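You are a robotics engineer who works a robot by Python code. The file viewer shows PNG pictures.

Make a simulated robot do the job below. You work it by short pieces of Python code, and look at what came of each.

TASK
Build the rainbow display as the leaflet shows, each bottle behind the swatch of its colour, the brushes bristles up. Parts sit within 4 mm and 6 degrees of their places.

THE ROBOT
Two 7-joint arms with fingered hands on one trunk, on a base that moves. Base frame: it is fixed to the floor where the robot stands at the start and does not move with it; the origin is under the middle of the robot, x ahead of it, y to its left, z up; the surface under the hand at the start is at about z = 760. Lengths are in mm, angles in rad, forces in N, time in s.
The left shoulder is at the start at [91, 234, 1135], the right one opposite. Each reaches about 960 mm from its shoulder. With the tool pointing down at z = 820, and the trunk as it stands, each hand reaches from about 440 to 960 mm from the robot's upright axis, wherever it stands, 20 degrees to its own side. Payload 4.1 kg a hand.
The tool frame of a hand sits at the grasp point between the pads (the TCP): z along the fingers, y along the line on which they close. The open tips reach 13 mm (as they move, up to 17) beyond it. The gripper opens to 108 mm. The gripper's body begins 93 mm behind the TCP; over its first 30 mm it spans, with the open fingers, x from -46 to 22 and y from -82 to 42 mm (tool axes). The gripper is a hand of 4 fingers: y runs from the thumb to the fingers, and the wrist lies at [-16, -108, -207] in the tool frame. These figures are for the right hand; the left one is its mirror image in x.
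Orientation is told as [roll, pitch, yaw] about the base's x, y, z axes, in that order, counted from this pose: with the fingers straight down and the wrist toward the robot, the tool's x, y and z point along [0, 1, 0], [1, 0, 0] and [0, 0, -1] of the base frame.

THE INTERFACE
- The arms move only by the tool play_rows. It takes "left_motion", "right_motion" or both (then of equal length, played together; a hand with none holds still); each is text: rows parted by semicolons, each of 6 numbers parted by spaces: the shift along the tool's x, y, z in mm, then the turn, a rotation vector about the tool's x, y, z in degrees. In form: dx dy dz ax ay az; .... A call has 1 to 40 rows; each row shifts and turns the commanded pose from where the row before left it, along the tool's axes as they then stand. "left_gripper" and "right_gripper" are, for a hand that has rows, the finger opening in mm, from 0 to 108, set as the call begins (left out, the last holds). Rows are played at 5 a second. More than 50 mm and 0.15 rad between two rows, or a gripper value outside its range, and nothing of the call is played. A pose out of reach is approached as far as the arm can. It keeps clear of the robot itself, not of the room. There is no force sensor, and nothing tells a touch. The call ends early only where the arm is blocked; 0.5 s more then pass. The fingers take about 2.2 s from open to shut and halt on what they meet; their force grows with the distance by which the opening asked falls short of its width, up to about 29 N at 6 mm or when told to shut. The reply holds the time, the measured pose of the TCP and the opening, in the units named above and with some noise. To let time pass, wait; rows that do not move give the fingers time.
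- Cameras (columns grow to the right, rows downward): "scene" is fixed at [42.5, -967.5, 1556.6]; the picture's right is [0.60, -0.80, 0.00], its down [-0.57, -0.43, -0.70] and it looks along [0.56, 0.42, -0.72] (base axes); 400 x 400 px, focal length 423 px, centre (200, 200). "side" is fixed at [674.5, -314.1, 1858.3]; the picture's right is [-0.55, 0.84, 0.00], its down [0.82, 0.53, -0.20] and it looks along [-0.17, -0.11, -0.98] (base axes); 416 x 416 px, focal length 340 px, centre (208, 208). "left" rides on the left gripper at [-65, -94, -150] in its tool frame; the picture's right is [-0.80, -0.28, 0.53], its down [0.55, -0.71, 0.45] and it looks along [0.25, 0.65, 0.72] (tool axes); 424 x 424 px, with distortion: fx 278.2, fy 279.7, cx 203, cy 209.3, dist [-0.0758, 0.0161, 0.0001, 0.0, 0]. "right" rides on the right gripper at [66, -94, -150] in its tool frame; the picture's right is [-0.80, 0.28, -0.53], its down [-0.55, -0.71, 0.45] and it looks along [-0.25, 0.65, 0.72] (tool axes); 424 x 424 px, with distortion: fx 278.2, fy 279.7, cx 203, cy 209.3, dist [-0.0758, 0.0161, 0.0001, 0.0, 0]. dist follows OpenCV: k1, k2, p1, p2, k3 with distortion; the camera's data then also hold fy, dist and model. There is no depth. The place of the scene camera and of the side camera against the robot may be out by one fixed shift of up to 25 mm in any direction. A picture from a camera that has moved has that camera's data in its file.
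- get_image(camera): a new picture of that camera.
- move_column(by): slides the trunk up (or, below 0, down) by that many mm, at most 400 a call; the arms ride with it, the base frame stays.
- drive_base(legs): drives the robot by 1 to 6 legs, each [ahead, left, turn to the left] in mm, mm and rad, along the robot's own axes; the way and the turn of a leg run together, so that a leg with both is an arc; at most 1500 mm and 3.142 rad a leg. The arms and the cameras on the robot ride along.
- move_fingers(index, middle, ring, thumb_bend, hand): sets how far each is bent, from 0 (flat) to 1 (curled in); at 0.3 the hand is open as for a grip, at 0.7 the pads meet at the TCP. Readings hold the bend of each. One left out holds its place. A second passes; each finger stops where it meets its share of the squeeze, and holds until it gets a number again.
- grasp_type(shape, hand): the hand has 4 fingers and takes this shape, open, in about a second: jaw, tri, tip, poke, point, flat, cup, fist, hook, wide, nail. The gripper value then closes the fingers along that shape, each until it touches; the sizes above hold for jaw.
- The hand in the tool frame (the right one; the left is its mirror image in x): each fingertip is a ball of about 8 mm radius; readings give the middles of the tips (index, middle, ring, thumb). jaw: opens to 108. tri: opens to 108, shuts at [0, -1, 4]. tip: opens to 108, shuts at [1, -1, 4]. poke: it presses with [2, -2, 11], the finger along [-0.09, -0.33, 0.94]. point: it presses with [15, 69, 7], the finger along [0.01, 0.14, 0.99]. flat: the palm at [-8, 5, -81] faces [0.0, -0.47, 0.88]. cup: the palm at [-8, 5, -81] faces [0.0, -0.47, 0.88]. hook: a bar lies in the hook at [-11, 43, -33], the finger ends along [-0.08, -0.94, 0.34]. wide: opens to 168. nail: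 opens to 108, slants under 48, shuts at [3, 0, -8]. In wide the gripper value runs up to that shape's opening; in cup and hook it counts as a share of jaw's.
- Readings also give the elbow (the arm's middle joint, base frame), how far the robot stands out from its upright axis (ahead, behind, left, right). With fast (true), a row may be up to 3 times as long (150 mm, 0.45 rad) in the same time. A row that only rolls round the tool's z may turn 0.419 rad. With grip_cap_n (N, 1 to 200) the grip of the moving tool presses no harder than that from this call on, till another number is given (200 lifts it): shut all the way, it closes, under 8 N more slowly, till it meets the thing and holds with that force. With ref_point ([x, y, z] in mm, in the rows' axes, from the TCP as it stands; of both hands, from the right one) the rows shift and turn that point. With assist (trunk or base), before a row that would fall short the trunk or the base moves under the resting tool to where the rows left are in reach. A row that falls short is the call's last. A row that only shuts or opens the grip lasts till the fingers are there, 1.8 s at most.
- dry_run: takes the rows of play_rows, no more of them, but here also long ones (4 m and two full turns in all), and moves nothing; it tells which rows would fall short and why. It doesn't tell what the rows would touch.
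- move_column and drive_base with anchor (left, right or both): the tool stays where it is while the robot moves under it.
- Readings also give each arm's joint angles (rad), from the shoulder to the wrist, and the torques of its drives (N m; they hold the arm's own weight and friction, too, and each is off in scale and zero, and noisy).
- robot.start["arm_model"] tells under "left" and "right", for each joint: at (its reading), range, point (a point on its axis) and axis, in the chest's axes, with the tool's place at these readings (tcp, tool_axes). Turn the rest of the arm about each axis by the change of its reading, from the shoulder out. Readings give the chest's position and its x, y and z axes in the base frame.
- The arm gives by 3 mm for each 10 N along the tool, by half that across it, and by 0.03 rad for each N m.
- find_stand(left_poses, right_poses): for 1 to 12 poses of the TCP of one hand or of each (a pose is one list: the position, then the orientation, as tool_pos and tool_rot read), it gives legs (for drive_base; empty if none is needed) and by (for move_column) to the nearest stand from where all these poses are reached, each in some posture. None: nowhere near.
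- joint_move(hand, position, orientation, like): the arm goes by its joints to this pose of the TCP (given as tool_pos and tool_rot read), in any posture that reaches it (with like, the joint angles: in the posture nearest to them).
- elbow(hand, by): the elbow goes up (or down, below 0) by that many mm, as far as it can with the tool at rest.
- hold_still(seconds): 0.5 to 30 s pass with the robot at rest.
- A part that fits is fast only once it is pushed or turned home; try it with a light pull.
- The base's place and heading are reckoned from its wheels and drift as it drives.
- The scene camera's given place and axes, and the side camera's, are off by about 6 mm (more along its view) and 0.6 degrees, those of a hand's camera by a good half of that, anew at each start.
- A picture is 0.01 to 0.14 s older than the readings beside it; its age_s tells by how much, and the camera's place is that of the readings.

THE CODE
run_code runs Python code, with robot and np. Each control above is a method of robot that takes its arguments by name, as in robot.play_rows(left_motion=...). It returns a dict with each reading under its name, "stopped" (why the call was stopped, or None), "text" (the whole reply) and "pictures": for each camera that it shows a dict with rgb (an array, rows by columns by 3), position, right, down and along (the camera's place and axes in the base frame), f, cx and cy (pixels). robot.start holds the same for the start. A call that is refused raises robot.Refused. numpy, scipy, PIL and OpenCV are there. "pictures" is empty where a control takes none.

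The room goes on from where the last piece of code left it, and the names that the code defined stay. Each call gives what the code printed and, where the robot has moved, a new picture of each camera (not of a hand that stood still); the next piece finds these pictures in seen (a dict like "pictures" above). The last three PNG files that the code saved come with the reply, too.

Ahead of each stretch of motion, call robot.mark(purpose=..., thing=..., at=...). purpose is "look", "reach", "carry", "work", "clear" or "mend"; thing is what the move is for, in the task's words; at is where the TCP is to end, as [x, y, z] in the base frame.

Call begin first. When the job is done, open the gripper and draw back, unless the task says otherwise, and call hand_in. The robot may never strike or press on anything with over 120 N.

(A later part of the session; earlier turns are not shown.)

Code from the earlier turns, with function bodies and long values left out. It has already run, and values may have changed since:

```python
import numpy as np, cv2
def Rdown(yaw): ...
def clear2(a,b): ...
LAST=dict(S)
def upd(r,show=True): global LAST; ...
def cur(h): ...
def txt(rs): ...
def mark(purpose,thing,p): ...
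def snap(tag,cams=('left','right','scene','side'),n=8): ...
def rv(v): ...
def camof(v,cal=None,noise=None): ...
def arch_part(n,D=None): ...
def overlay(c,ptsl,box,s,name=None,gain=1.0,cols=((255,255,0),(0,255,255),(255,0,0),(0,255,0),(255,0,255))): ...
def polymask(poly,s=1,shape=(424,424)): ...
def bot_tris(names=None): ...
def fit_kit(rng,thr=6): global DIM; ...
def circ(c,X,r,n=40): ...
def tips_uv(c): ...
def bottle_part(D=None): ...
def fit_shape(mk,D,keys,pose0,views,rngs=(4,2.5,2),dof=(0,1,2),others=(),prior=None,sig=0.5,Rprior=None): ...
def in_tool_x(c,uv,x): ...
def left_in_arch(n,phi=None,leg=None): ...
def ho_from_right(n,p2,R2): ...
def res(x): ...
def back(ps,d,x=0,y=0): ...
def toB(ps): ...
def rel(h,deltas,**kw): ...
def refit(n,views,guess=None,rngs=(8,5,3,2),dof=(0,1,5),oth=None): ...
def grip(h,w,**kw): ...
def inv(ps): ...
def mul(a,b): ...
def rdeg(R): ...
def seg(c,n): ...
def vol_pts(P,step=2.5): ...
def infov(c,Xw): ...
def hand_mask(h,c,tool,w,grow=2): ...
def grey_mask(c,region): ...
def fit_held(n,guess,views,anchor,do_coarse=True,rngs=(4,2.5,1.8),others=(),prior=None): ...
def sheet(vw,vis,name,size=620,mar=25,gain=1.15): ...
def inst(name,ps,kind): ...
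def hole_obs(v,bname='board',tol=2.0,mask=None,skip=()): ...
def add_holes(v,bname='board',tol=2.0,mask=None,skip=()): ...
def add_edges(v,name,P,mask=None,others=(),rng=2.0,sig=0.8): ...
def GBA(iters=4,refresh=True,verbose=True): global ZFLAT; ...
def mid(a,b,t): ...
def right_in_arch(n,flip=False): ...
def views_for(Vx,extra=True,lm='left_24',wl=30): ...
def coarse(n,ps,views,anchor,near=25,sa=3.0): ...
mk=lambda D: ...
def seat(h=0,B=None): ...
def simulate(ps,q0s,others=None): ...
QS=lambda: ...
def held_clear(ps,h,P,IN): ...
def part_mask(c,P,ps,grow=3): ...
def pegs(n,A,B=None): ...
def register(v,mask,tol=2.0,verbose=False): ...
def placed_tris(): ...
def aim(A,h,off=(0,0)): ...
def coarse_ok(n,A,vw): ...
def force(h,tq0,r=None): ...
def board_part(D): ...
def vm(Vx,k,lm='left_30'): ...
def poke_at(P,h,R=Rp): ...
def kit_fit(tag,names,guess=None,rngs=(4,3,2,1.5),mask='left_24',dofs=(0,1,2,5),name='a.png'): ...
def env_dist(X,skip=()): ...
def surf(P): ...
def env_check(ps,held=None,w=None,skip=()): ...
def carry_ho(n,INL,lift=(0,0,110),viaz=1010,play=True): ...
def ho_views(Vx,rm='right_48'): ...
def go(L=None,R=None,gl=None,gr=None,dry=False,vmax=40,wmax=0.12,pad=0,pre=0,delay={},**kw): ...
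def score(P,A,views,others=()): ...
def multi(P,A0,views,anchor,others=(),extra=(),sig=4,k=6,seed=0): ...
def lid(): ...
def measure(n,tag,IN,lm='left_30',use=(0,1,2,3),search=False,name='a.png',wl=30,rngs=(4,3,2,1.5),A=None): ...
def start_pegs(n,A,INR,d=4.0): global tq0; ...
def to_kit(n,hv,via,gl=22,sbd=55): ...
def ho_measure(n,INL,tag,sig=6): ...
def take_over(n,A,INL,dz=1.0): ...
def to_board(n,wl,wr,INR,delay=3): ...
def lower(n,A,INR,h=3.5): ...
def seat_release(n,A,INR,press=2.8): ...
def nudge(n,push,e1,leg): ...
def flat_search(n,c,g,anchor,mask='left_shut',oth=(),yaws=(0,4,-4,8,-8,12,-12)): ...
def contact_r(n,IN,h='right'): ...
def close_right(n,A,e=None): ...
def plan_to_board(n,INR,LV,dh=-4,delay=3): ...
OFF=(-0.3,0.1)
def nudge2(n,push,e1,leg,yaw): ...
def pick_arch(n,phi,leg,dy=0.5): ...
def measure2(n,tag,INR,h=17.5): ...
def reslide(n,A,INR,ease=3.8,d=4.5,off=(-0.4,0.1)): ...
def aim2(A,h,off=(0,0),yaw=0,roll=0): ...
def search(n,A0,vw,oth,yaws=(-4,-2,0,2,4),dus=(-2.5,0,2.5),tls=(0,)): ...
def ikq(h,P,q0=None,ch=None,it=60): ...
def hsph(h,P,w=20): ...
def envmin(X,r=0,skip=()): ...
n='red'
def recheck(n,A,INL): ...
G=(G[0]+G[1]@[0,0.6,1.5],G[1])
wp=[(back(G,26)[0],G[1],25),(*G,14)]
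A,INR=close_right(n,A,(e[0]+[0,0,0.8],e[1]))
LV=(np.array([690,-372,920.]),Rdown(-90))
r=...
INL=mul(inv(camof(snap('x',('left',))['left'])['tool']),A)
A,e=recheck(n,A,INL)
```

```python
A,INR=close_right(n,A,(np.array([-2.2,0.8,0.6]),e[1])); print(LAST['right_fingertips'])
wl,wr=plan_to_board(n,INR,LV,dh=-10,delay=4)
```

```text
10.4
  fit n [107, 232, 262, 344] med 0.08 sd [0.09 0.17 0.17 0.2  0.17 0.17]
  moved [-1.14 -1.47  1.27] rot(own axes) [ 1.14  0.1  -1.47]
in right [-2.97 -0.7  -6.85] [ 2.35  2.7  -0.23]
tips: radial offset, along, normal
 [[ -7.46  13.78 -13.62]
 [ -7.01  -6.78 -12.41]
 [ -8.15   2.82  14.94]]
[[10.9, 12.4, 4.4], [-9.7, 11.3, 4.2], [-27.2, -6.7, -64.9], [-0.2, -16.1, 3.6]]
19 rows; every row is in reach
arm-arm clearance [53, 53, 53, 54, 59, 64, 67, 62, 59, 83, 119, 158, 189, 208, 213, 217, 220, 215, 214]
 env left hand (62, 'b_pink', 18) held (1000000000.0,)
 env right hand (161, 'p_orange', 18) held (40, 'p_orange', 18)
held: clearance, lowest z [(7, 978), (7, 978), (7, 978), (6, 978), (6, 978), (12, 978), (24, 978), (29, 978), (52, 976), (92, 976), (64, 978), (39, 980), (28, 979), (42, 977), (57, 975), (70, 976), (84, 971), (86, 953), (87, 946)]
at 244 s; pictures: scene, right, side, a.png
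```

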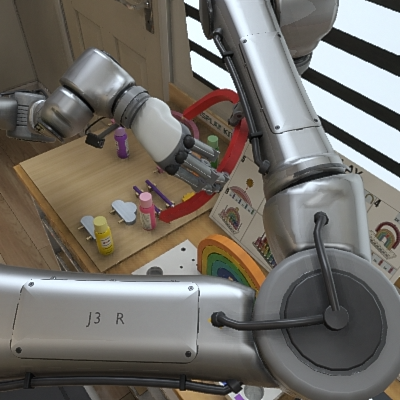

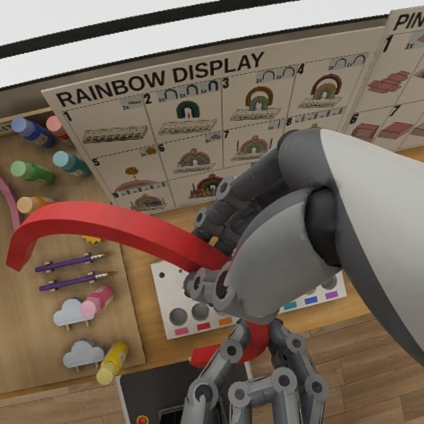

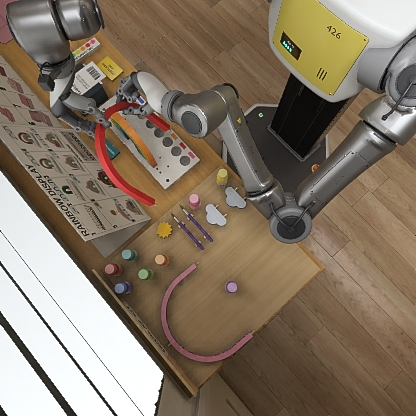

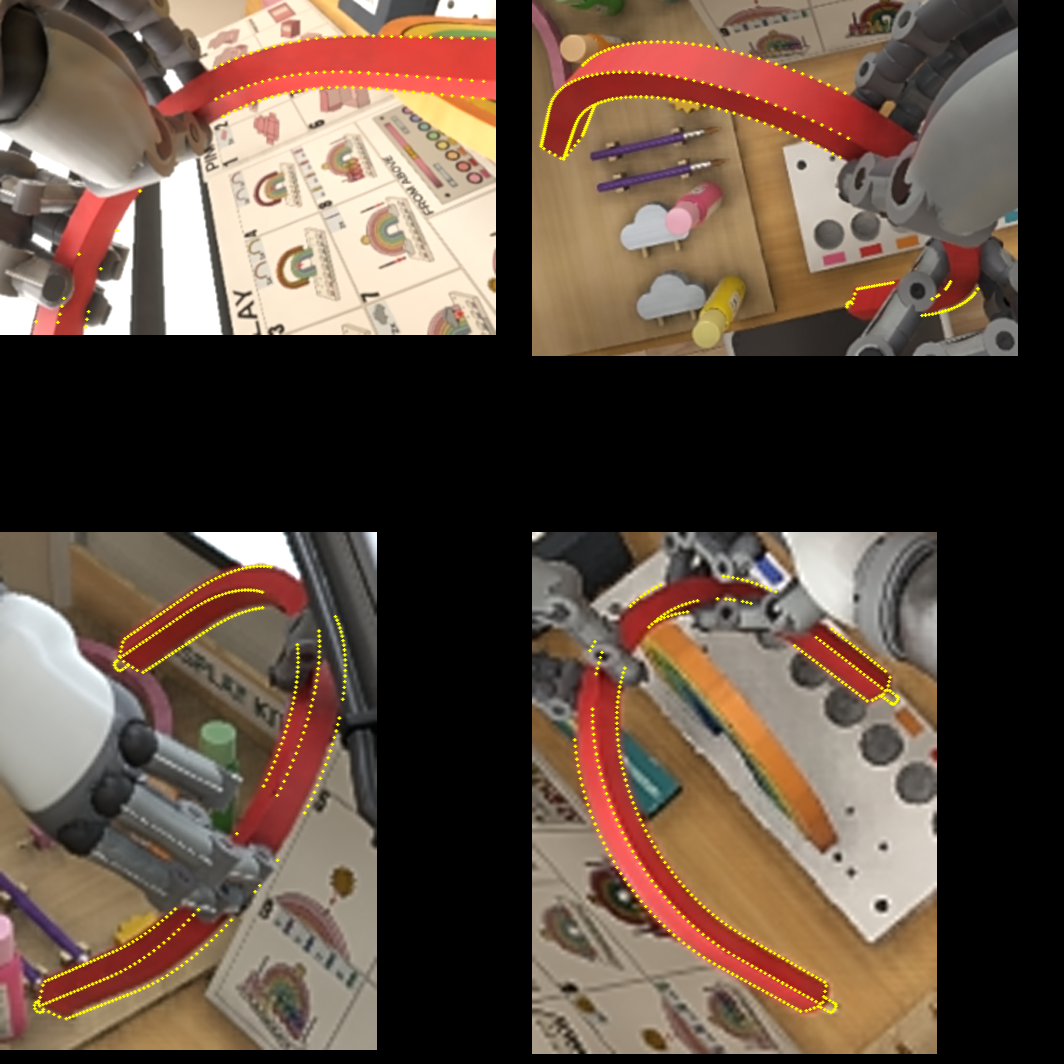

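```python
r=upd(robot.play_rows(right_motion=txt([np.zeros(6),np.r_[-0.8,0,-2.2,1,1,0],np.r_[-0.8,0,-2.4,0.8,1,0]]),right_gripper=23)); print(r['right_width'],r['right_fingertips'])
INL=mul(inv(camof(snap('x',('left',))['left'])['tool']),A)
A,e=recheck(n,A,INL); print(LAST['left_fingertips']); contact_r(n,mul(e,inv(right_in_arch(n))))
```

```text
23.7 [[10.0, 19.1, 3.5], [-8.8, 19.5, 3.9], [-26.7, -8.2, -59.5], [-1.7, -19.9, 2.2]]
  scores [137, 137, 137, 137, 137, 59, 40, 39, 26]
  fit n [114, 270, 328, 354] med 0.06 sd [0.08 0.12 0.12 0.19 0.15 0.18]
  moved [0.01 0.13 0.08] rot(own axes) [-0.04  0.03  0.03]
crept [-0.4  -0.55  2.72]
apex in right [ 1.17 -0.92  1.74] [-0.13 -1.63 -0.1 ]
[[-7.6, 13.3, 3.8], [8.8, 10.7, 3.9], [27.1, -4.0, -71.3], [-0.2, -11.7, 2.7]]
tips: radial offset, along, normal
 [[  1.82   9.34 -20.03]
 [  0.89  -9.44 -20.39]
 [  2.52  -2.33  18.99]]
at 246 s; pictures: scene, right, side, a.png
```

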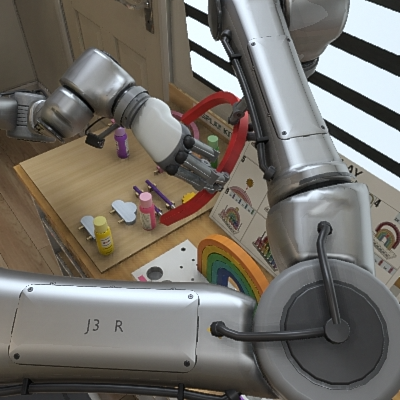

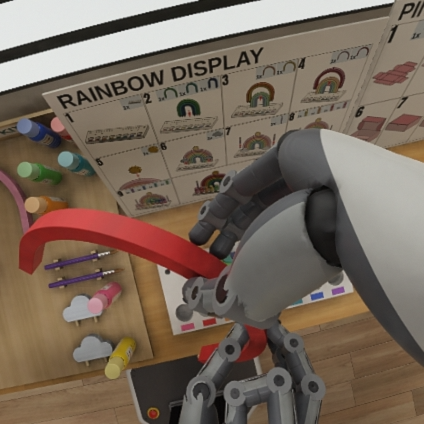

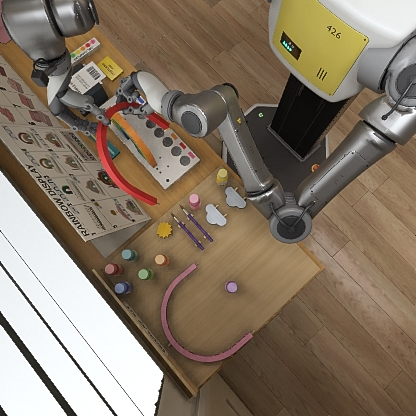

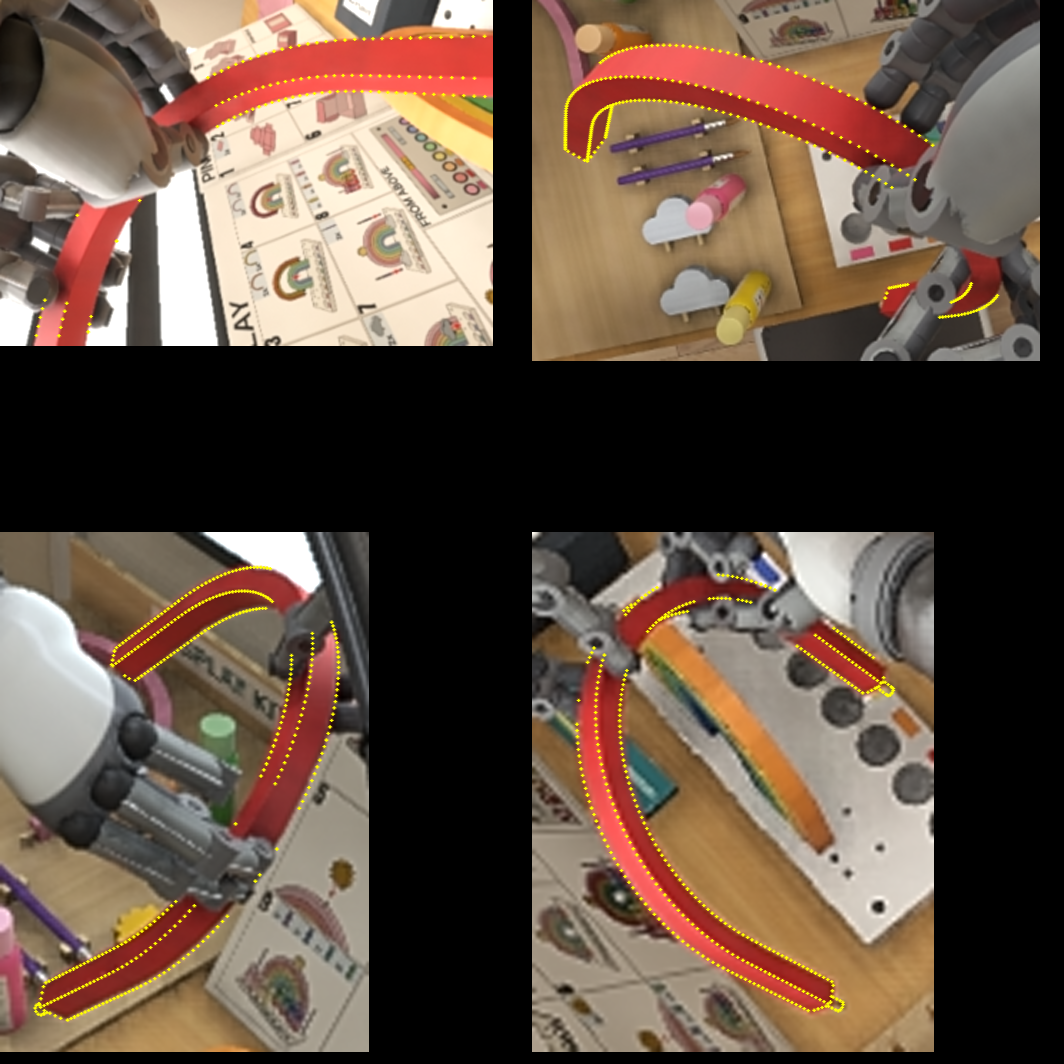

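```python
A,INR=close_right(n,A,(np.array([0.8,-0.9,2.8]),e[1])); print(LAST['right_fingertips'])
wl,wr=plan_to_board(n,INR,LV,dh=-10,delay=4)
```

```text
10.3
  fit n [112, 239, 173, 361] med 0.07 sd [0.09 0.16 0.17 0.21 0.16 0.2 ]
  moved [ 0.71 -0.63 -1.68] rot(own axes) [-0.76 -0.38  0.61]
in right [ 0.82 -0.31  0.07] [-0.46 -2.2   0.88]
tips: radial offset, along, normal
 [[ -0.43   8.44 -13.36]
 [ -1.55 -11.12 -13.65]
 [  0.36  -0.45  15.3 ]]
[[8.4, 13.2, 4.0], [-11.2, 13.2, 4.6], [-27.4, -6.8, -67.1], [0.0, -15.6, 2.8]]
19 rows; every row is in reach
arm-arm clearance [53, 53, 53, 54, 59, 66, 69, 63, 62, 87, 124, 165, 197, 214, 218, 222, 225, 221, 219]
 env left hand (62, 'b_pink', 18) held (1000000000.0,)
 env right hand (165, 'p_orange', 0) held (40, 'p_orange', 18)
held: clearance, lowest z [(7, 977), (7, 977), (7, 977), (6, 977), (6, 977), (12, 977), (24, 977), (30, 977), (51, 976), (92, 977), (63, 980), (39, 982), (31, 982), (45, 979), (59, 977), (72, 977), (84, 969), (86, 952), (87, 946)]
at 248 s; pictures: scene, right, side, a.png
```

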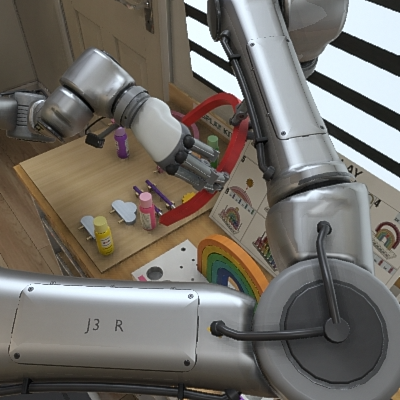

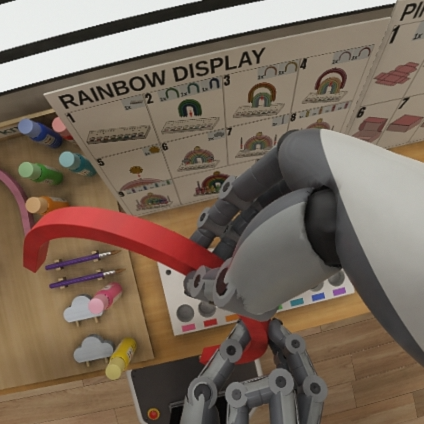

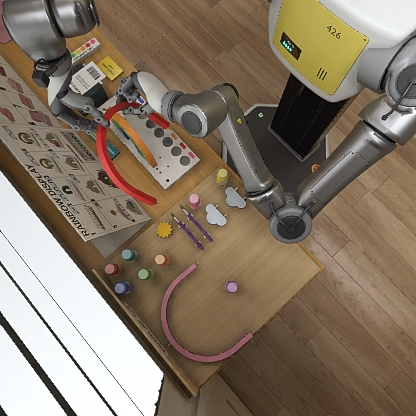

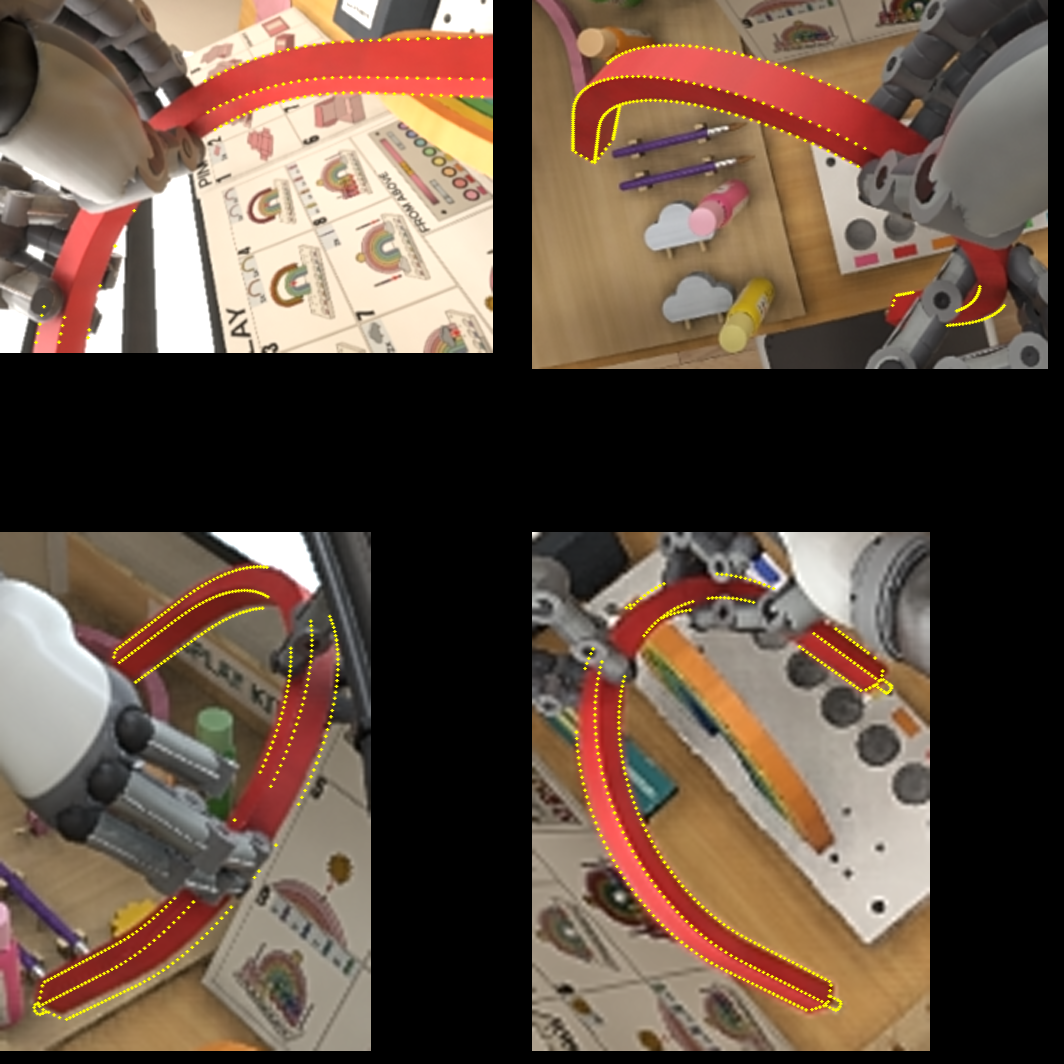

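```python
def measure3(n,tag,A0,yaws=(-7,-3.5,0,3.5,7),dus=(0,),tls=(0,)):
    Vx=snap(tag+'_s'); vw=views_for(Vx,lm='left_30',wl=30); oth=placed_tris()+[lid()]
    A1=search(n,A0,vw[:2],oth,yaws=yaws,dus=dus,tls=tls)
    A,IN,Vx=measure(n,tag,None,A=A1); contact_r(n,IN); print(LAST['right_fingertips']); return A,IN,Vx
mark('carry',n+' arch',wr[-1][0])
r=go(L=wl,R=wr,gl=30,pre=3,delay={'right':4},pad=2)
A,INR,Vx=measure3(n,'pre_'+n,mul(cur('right'),INR),tls=(-3,0,3))
```

```text
left at [ 693.13 -369.66  920.97] err [3.13 2.34 0.97] rot err [ 0.15 -0.1   0.07] w 31.9 q [ 54.  28. -45. 100.  76. -76. -24.] t 253.6
right at [ 632.39 -617.07 1140.37] err [-0.89  0.56  0.26] rot err [ 0.07  0.34 -0.5 ] w 10.0 q [ 64.  81. -44. 140.  70. -85.  76.] t 253.6
  scores [149, 149, 149, 95, 80, 77, 63, 52, 46, 41, 39, 36, 35, 32, 30]
  reg left 6 [-0.32 -0.08  0.1 ] [-0.03  0.01 -0.05] res 0.05
  reg right 6 [1.23 0.74 1.64] [ 0.03 -0.04  0.  ] res 0.07
  fit n [60, 344, 208, 231] med 0.09 sd [0.08 0.09 0.18 0.19 0.1  0.07]
  moved [1.4  1.64 1.56] rot(own axes) [0.23 0.3  0.33]
in right [2.07 0.37 2.36] [ 0.14 -3.11 -0.01]
pegs L [ -2.86  -0.11 156.32] R [ -1.18  -0.08 159.58] tilt [-0.81  0.89  0.41]
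tips: radial offset, along, normal
 [[  2.93   9.97 -11.24]
 [  0.77 -12.63 -12.84]
 [  2.42  -1.54  15.96]]
[[11.5, 11.6, 3.4], [-11.2, 13.2, 4.6], [-27.1, -3.9, -70.9], [0.0, -15.6, 2.8]]
at 254 s; pictures: scene, right, left, side, a.png
```

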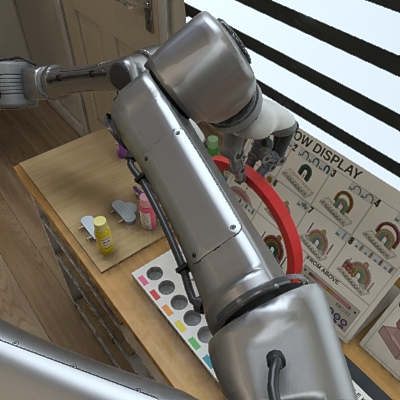

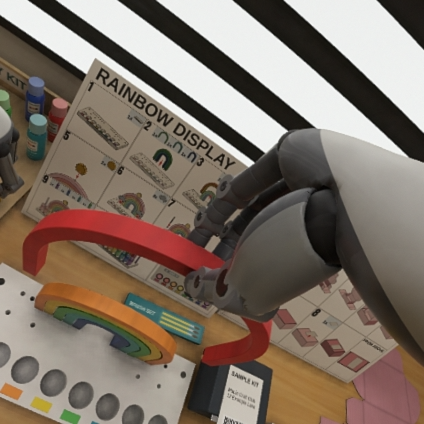

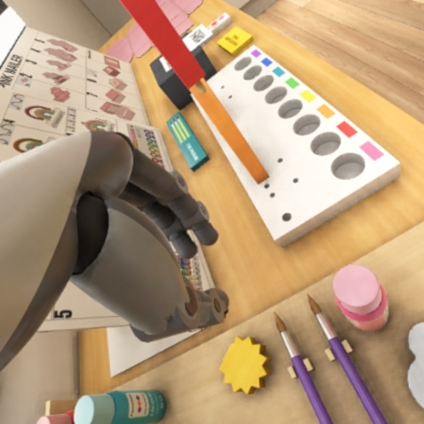

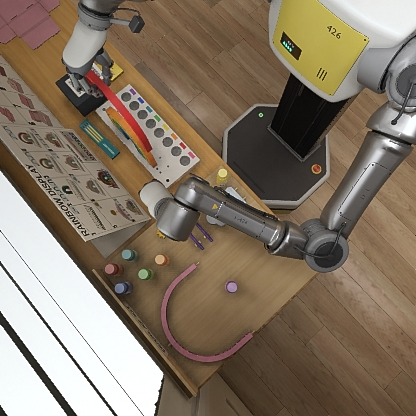

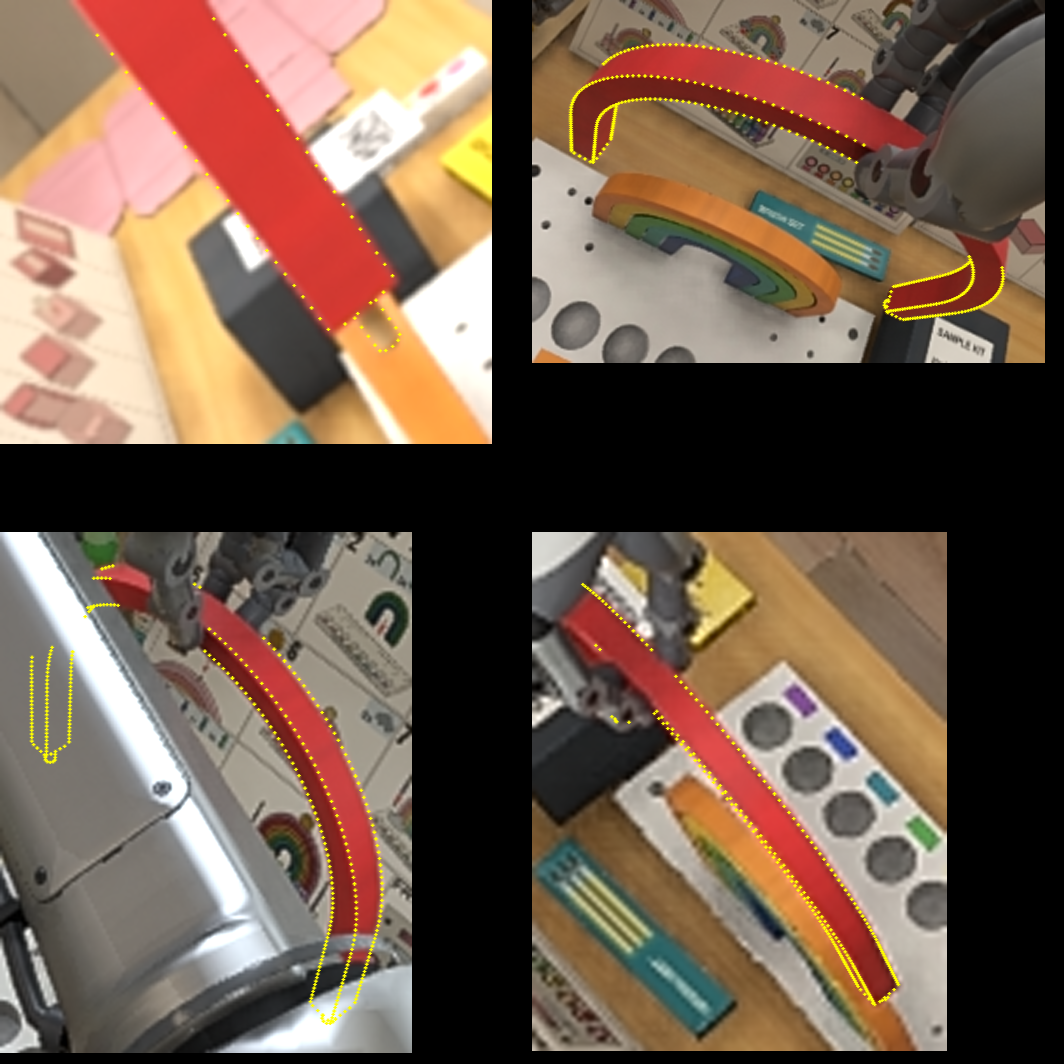

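```python
def lower3(n,A,h=3.2):
    h0=min(o[2] for o in pegs(n,A)); T1=aim(A,13.8+h0-16,(0,0)); T2=aim(A,13.8+h+12,(0,0)); T3=aim(A,13.8+h,(-0.3,0.1))
    mark('carry',n+' arch',T3[0])
    r=go(R=[(*T1,10),(*T2,20),(*T3,8)],wmax=0.04,pad=1)
    return measure3(n,'low_'+n,seat(13.8+h),yaws=(-6,-3,0,3,6),dus=(-1.5,1.5))
A,INR,Vx=lower3(n,A)
```

```text
pegs L [ -2.86  -0.11 156.32] R [ -1.18  -0.08 159.58] tilt [-0.81  0.89  0.41]
right at [ 631.49 -617.87  986.5 ] err [0.42 1.59 0.9 ] rot err [-0.19 -0.13  0.44] w 10.5 q [ 44.  75. -54. 140.  41. -76.  80.] t 256.7
  scores [168, 167, 111, 98, 93, 92, 88, 73, 65, 55]
  reg left 6 [-0.27 -0.09  0.19] [-0.04  0.01 -0.06] res 0.05
  reg right 3 [-0.1  -1.61  1.75] [-0.03  0.01 -0.05] res 0.04
  fit n [127, 313, 242, 219] med 0.06 sd [0.07 0.09 0.16 0.28 0.09 0.07]
  moved [-0.16 -0.77  1.68] rot(own axes) [0.02 0.08 0.38]
in right [1.57 0.12 1.9 ] [ 1.37 -3.12  0.76]
pegs L [-4.66 -2.04  4.13] R [-6.07 -2.03  5.18] tilt [-0.26  1.16 -0.35]
tips: radial offset, along, normal
 [[  2.52   9.16 -12.3 ]
 [  1.12 -12.29 -11.71]
 [  1.64  -1.21  15.67]]
[[10.0, 12.5, 3.5], [-11.5, 11.6, 4.0], [-27.1, -3.9, -70.9], [0.0, -15.6, 2.8]]
at 257 s; pictures: scene, right, side, a.png
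```

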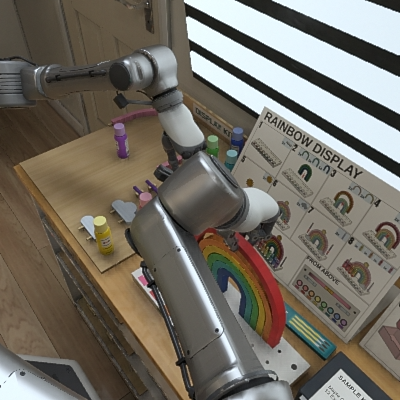

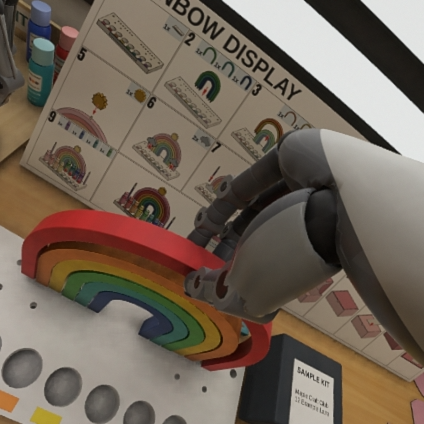

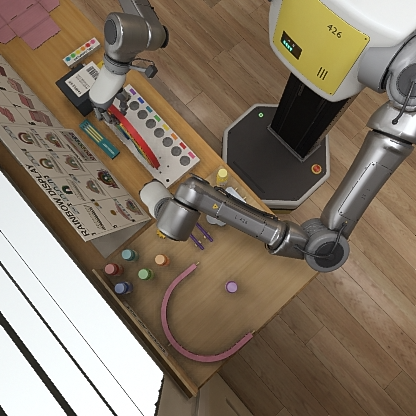

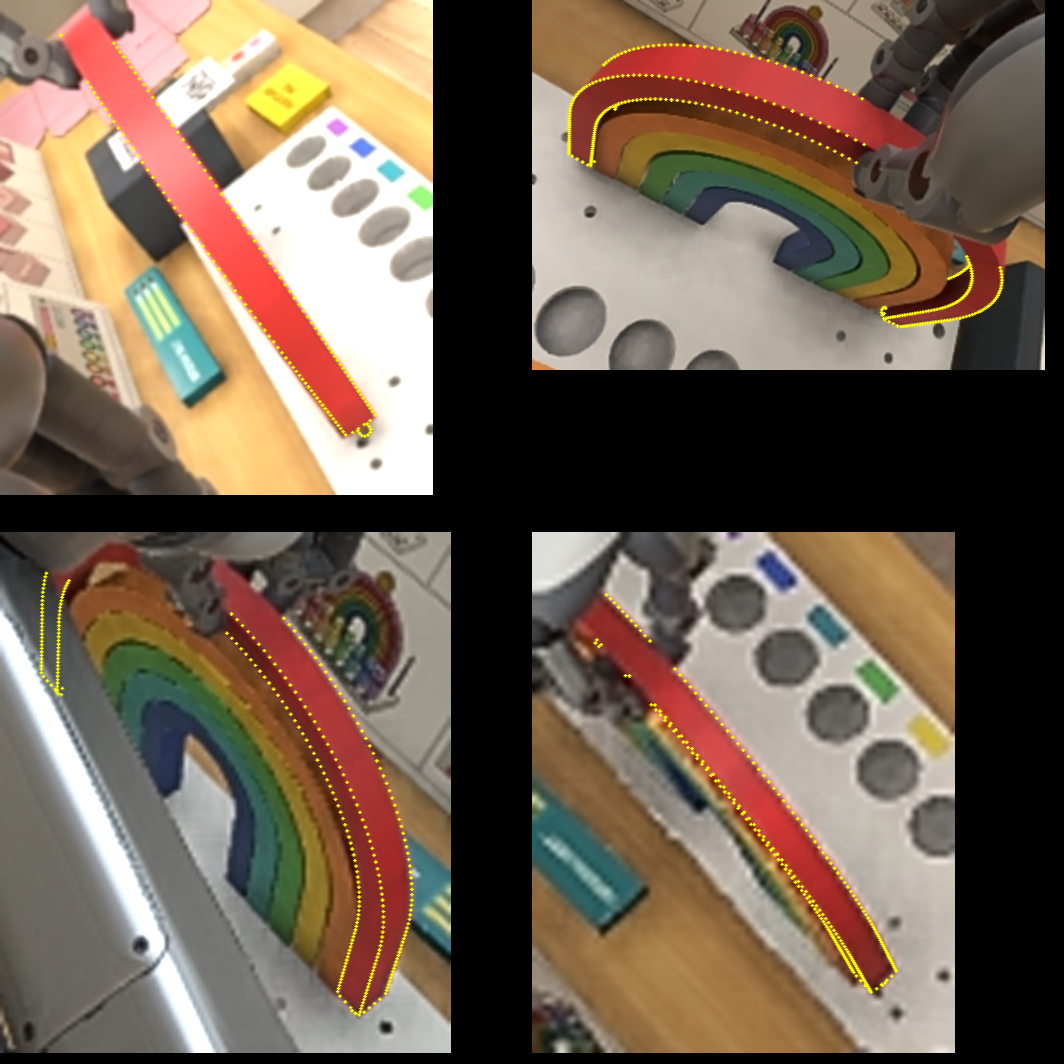

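```python
tq0=LAST['right_joint torques']
T3=aim2(A,13.8+2.8,(-0.3,0.1))
r=go(R=[(*T3,2)],wmax=0.012,pad=1); print(force('right',tq0))
A,INR,Vx=measure3(n,'al_'+n,seat(13.8+2.8),yaws=(-1.5,0,1.5),dus=(-1.5,1.5))
```

```text
right at [ 631.68 -617.97  983.96] err [-0.96 -1.37 -0.73] rot err [ 0.18  0.05 -0.34] w 10.4 q [ 43.  75. -54. 141.  38. -75.  80.] t 258.0
[-0.51 -0.04  1.1 ]
  scores [164, 164, 164, 163, 163, 163]
  reg left 6 [-0.29 -0.08  0.16] [-0.03  0.01 -0.06] res 0.05
  reg right 4 [ 0.56 -0.76  2.12] [-0.02 -0.01 -0.01] res 0.03
  fit n [142, 305, 229, 235] med 0.07 sd [0.08 0.09 0.17 0.46 0.1  0.07]
  moved [0.18 0.91 2.67] rot(own axes) [ 0.18 -0.    0.76]
in right [ 2.32 -0.01  1.89] [ 1.26 -3.49  0.62]
pegs L [-0.08 -0.31  2.12] R [-0.75 -0.31  2.88] tilt [-0.19 -0.08 -0.16]
tips: radial offset, along, normal
 [[  2.44   8.39 -12.45]
 [  1.05 -13.05 -11.81]
 [  1.62  -1.92  15.54]]
[[10.0, 12.5, 3.5], [-11.5, 11.6, 4.0], [-27.1, -3.9, -70.9], [0.0, -15.6, 2.8]]
at 258 s; pictures: scene, side, a.png
```

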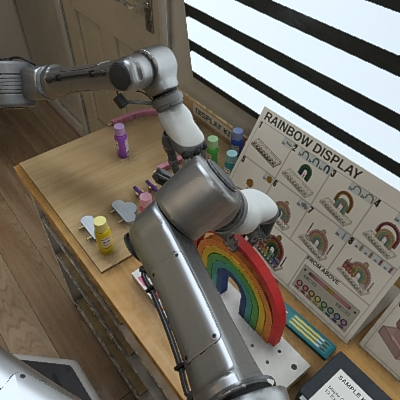

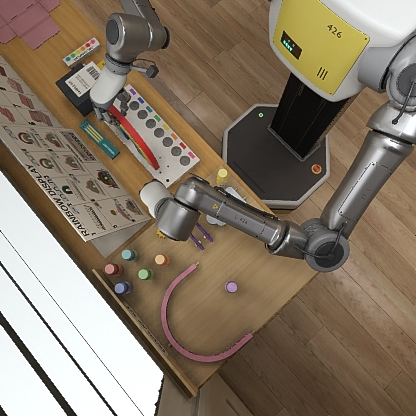

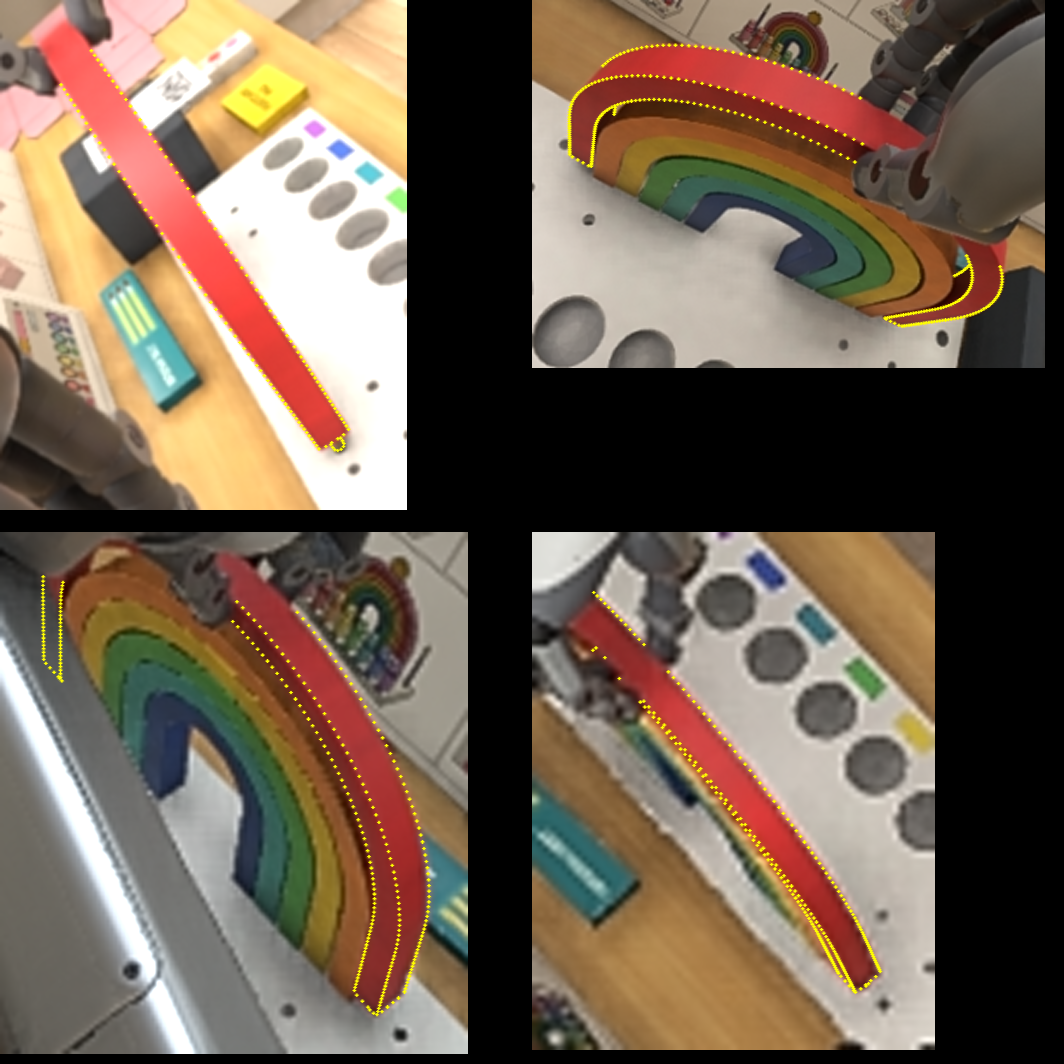

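```python
def insert(n,A,yaw=0.0,off=(-0.35,0.0)):
    T1=aim2(A,13.8+1.8,off,yaw=yaw); T2=aim2(A,13.8-3.5,off,yaw=yaw); mark('work',n+' arch',aim(A,1,OFF)[0])
    r=go(R=[(*T1,3),(*T2,3)],wmax=0.03,pad=1); print(force('right',tq0))
    return measure3(n,'ins_'+n,seat(13.8-1.5),yaws=(-1.5,0,1.5),dus=(-1.5,1.5))
A,INR,Vx=insert(n,A)
if max(o[2] for o in pegs(n,A))<-1.8: A=seat_release(n,A,INR)
```

```text
right at [ 632.88 -617.36  981.71] err [0.85 0.94 3.76] rot err [-0.2  -0.52 -0.01] w 11.1 q [ 42.  75. -54. 140.  38. -75.  80.] t 259.5
[ 1.45 -0.09 10.63]
  scores [211, 211, 211, 211, 58, 53]
  reg left 6 [ 0.54 -0.35  0.18] [-0.03 -0.01 -0.04] res 0.04
  reg right 4 [ 0.57 -0.74  3.11] [-0.01 -0.01 -0.07] res 0.08
  fit n [332, 294, 229, 236] med 0.07 sd [0.06 0.09 0.15 0.36 0.09 0.06]
  moved [0.43 0.13 3.13] rot(own axes) [-0.06 -0.05  0.39]
in right [0.72 0.27 1.53] [ 1.71 -3.28  2.6 ]
pegs L [ 4.92 -0.54  1.62] R [-3.27 -0.39  1.42] tilt [ 0.05 -0.01 -2.04]
tips: radial offset, along, normal
 [[  0.94   8.5  -12.16]
 [  1.16 -11.22 -12.94]
 [  1.2   -0.85  15.78]]
[[8.0, 12.7, 4.7], [-11.7, 12.6, 3.6], [-27.1, -3.9, -70.9], [0.0, -15.6, 2.8]]
pegs L [ 4.92 -0.54  1.62] R [-3.27 -0.39  1.42] tilt [ 0.05 -0.01 -2.04]
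at 259 s; pictures: scene, side, a.png
```

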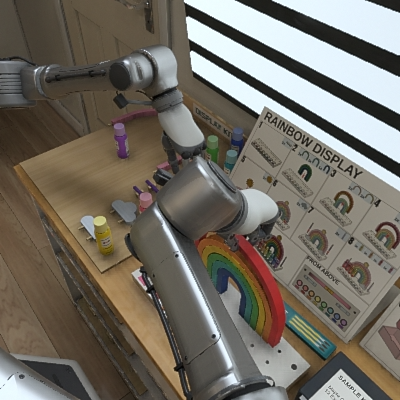

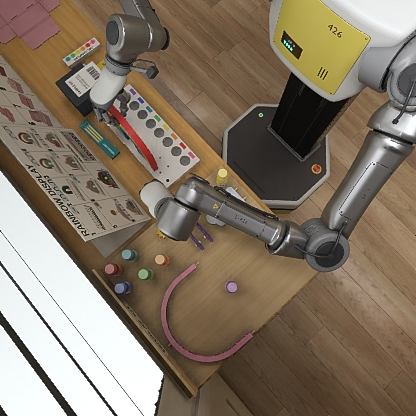

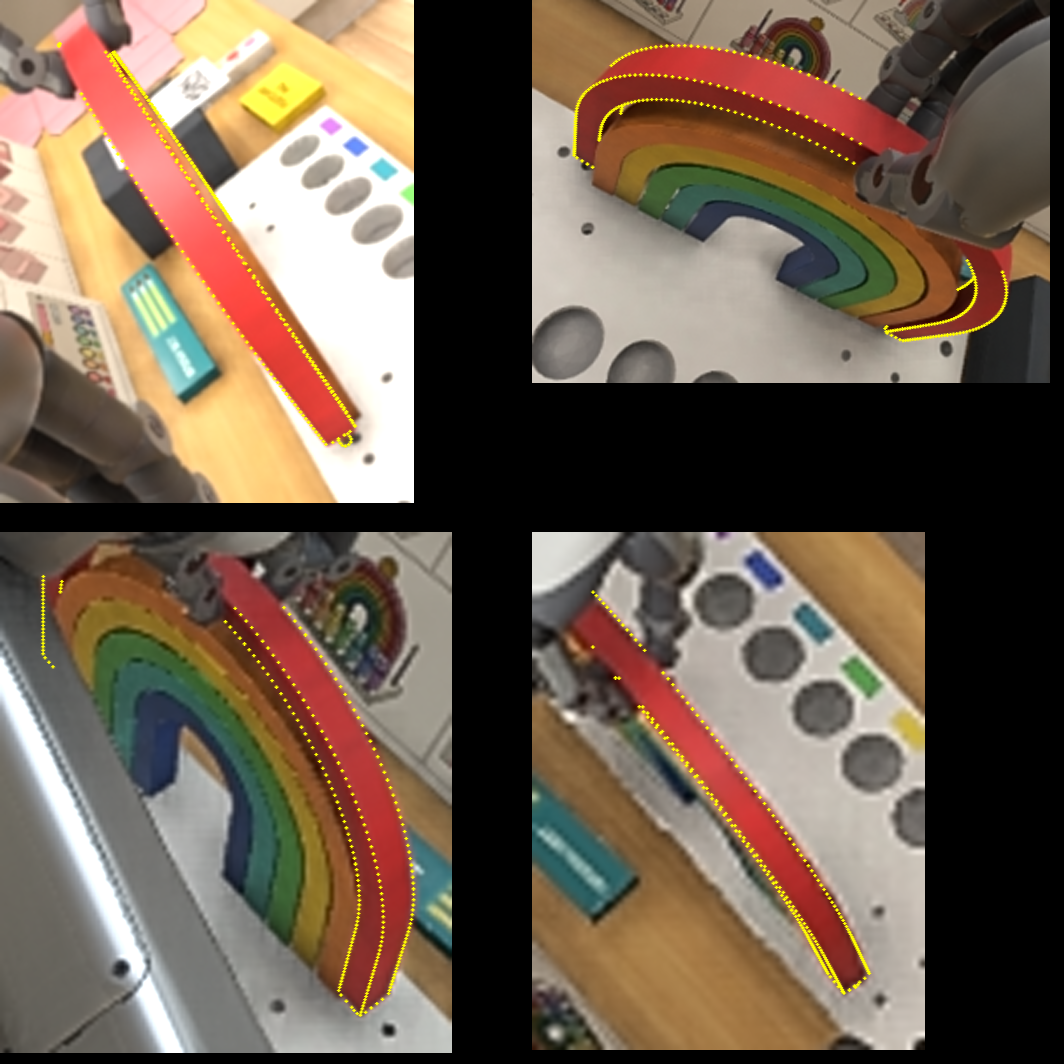

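```python
p,Rm=cur('right'); mark('mend',n+' arch',p+[0,0,2])
T3=aim2(A,13.8+3.3+4.6,(-0.3,0.1))     # the command stands 4.6 mm below the arch
r=go(R=[(p+[0,0,6.6],Rm,4),(*T3,2)],wmax=0.02,pad=1,grip_cap_n=15); print(force('right',tq0),r['right_width'])
A,INR,Vx=measure3(n,'al2_'+n,seat(13.8+3.3),yaws=(-3,-1.5,0,1.5,3),dus=(-1.5,1.5))
```

```text
right at [ 634.25 -618.05  985.17] err [ 2.47 -1.38 -2.93] rot err [ 0.09  0.33 -0.01] w 12.0 q [ 42.  76. -53. 140.  39. -73.  78.] t 261.4
[-1.78 -0.34  1.51] 12.0
  scores [124, 124, 124, 123, 122, 122, 85, 77, 49, 29]
  reg left 6 [ 0.56 -0.43  0.15] [-0.02 -0.01 -0.05] res 0.07
  reg right 5 [-1.11 -0.18  1.75] [-0.    0.03 -0.09] res 0.05
  fit n [261, 261, 222, 242] med 0.05 sd [0.08 0.09 0.17 0.46 0.11 0.07]
  moved [-1.74  1.55  3.09] rot(own axes) [ 0.44 -0.35  0.86]
in right [ 1.38 -0.3   2.09] [ 0.26 -3.09 -0.71]
pegs L [-2.73  0.8   3.63] R [10.32  1.17  2.61] tilt [ 0.29 -1.16  3.24]
tips: radial offset, along, normal
 [[  2.34   8.84 -12.31]
 [  0.52  -9.9  -13.58]
 [  2.26  -0.55  15.71]]
[[9.8, 11.9, 3.6], [-9.0, 13.4, 4.5], [-27.1, -3.9, -70.9], [0.1, -16.0, 2.7]]
at 261 s; pictures: scene, side, a.png
```

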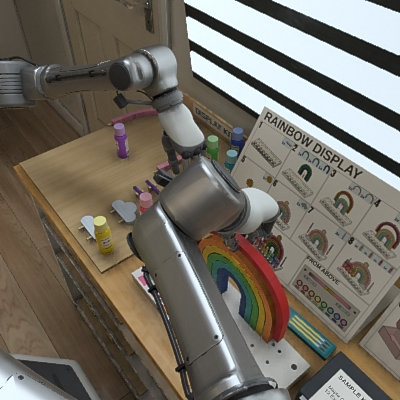

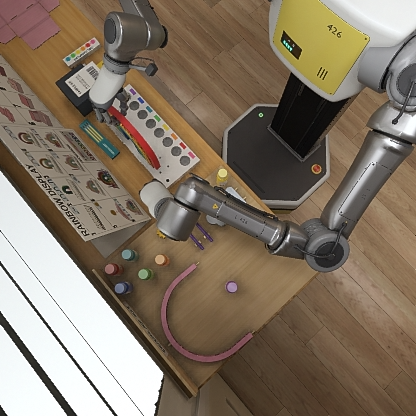

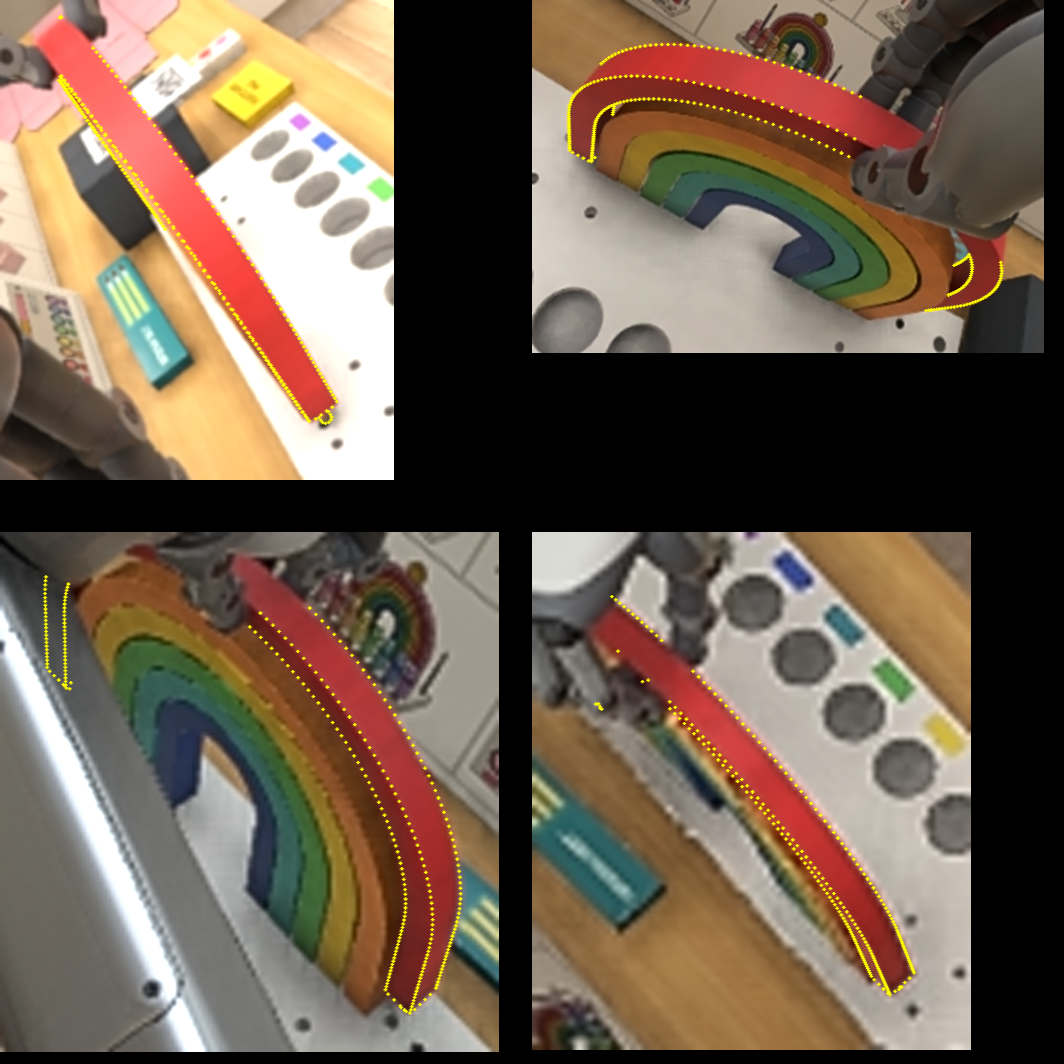

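```python
T3=aim2(A,13.8+3.0,(-0.3,0.1))
r=go(R=[(*T3,3)],wmax=0.02,pad=1); print(force('right',tq0),r['right_width'])
A,INR,Vx=measure3(n,'al3_'+n,seat(13.8+3.0),yaws=(-3,-1.5,0,1.5,3),dus=(-1.5,1.5))
```

```text
right at [ 632.11 -617.17  984.41] err [-1.9   0.76 -0.65] rot err [ 0.07 -0.13  0.17] w 12.3 q [ 43.  75. -53. 140.  40. -76.  81.] t 263.1
[ 0.02 -0.2  -0.24] 12.3
  scores [183, 178, 177, 177, 177, 177, 177, 177, 112, 68]
  reg left 6 [ 0.51 -0.42  0.19] [-0.03 -0.01 -0.03] res 0.05
  reg right 4 [ 0.43 -1.09  1.69] [-0.02 -0.01 -0.04] res 0.06
  fit n [141, 304, 238, 233] med 0.04 sd [0.07 0.09 0.16 0.4  0.09 0.07]
  moved [ 1.25 -4.83  1.13] rot(own axes) [ 0.79 -0.49 -1.98]
in right [ 1.64 -0.21  2.16] [ 0.61 -2.89 -0.67]
pegs L [-1.58  1.    2.72] R [-0.8   1.    1.69] tilt [0.26 0.18 0.2 ]
tips: radial offset, along, normal
 [[  2.41   8.58 -12.22]
 [  0.71 -10.17 -13.51]
 [  2.22  -0.82  15.8 ]]
[[9.8, 11.9, 3.6], [-9.0, 13.4, 4.5], [-27.1, -3.9, -70.9], [0.1, -16.0, 2.7]]
at 263 s; pictures: scene, right, side, a.png
```

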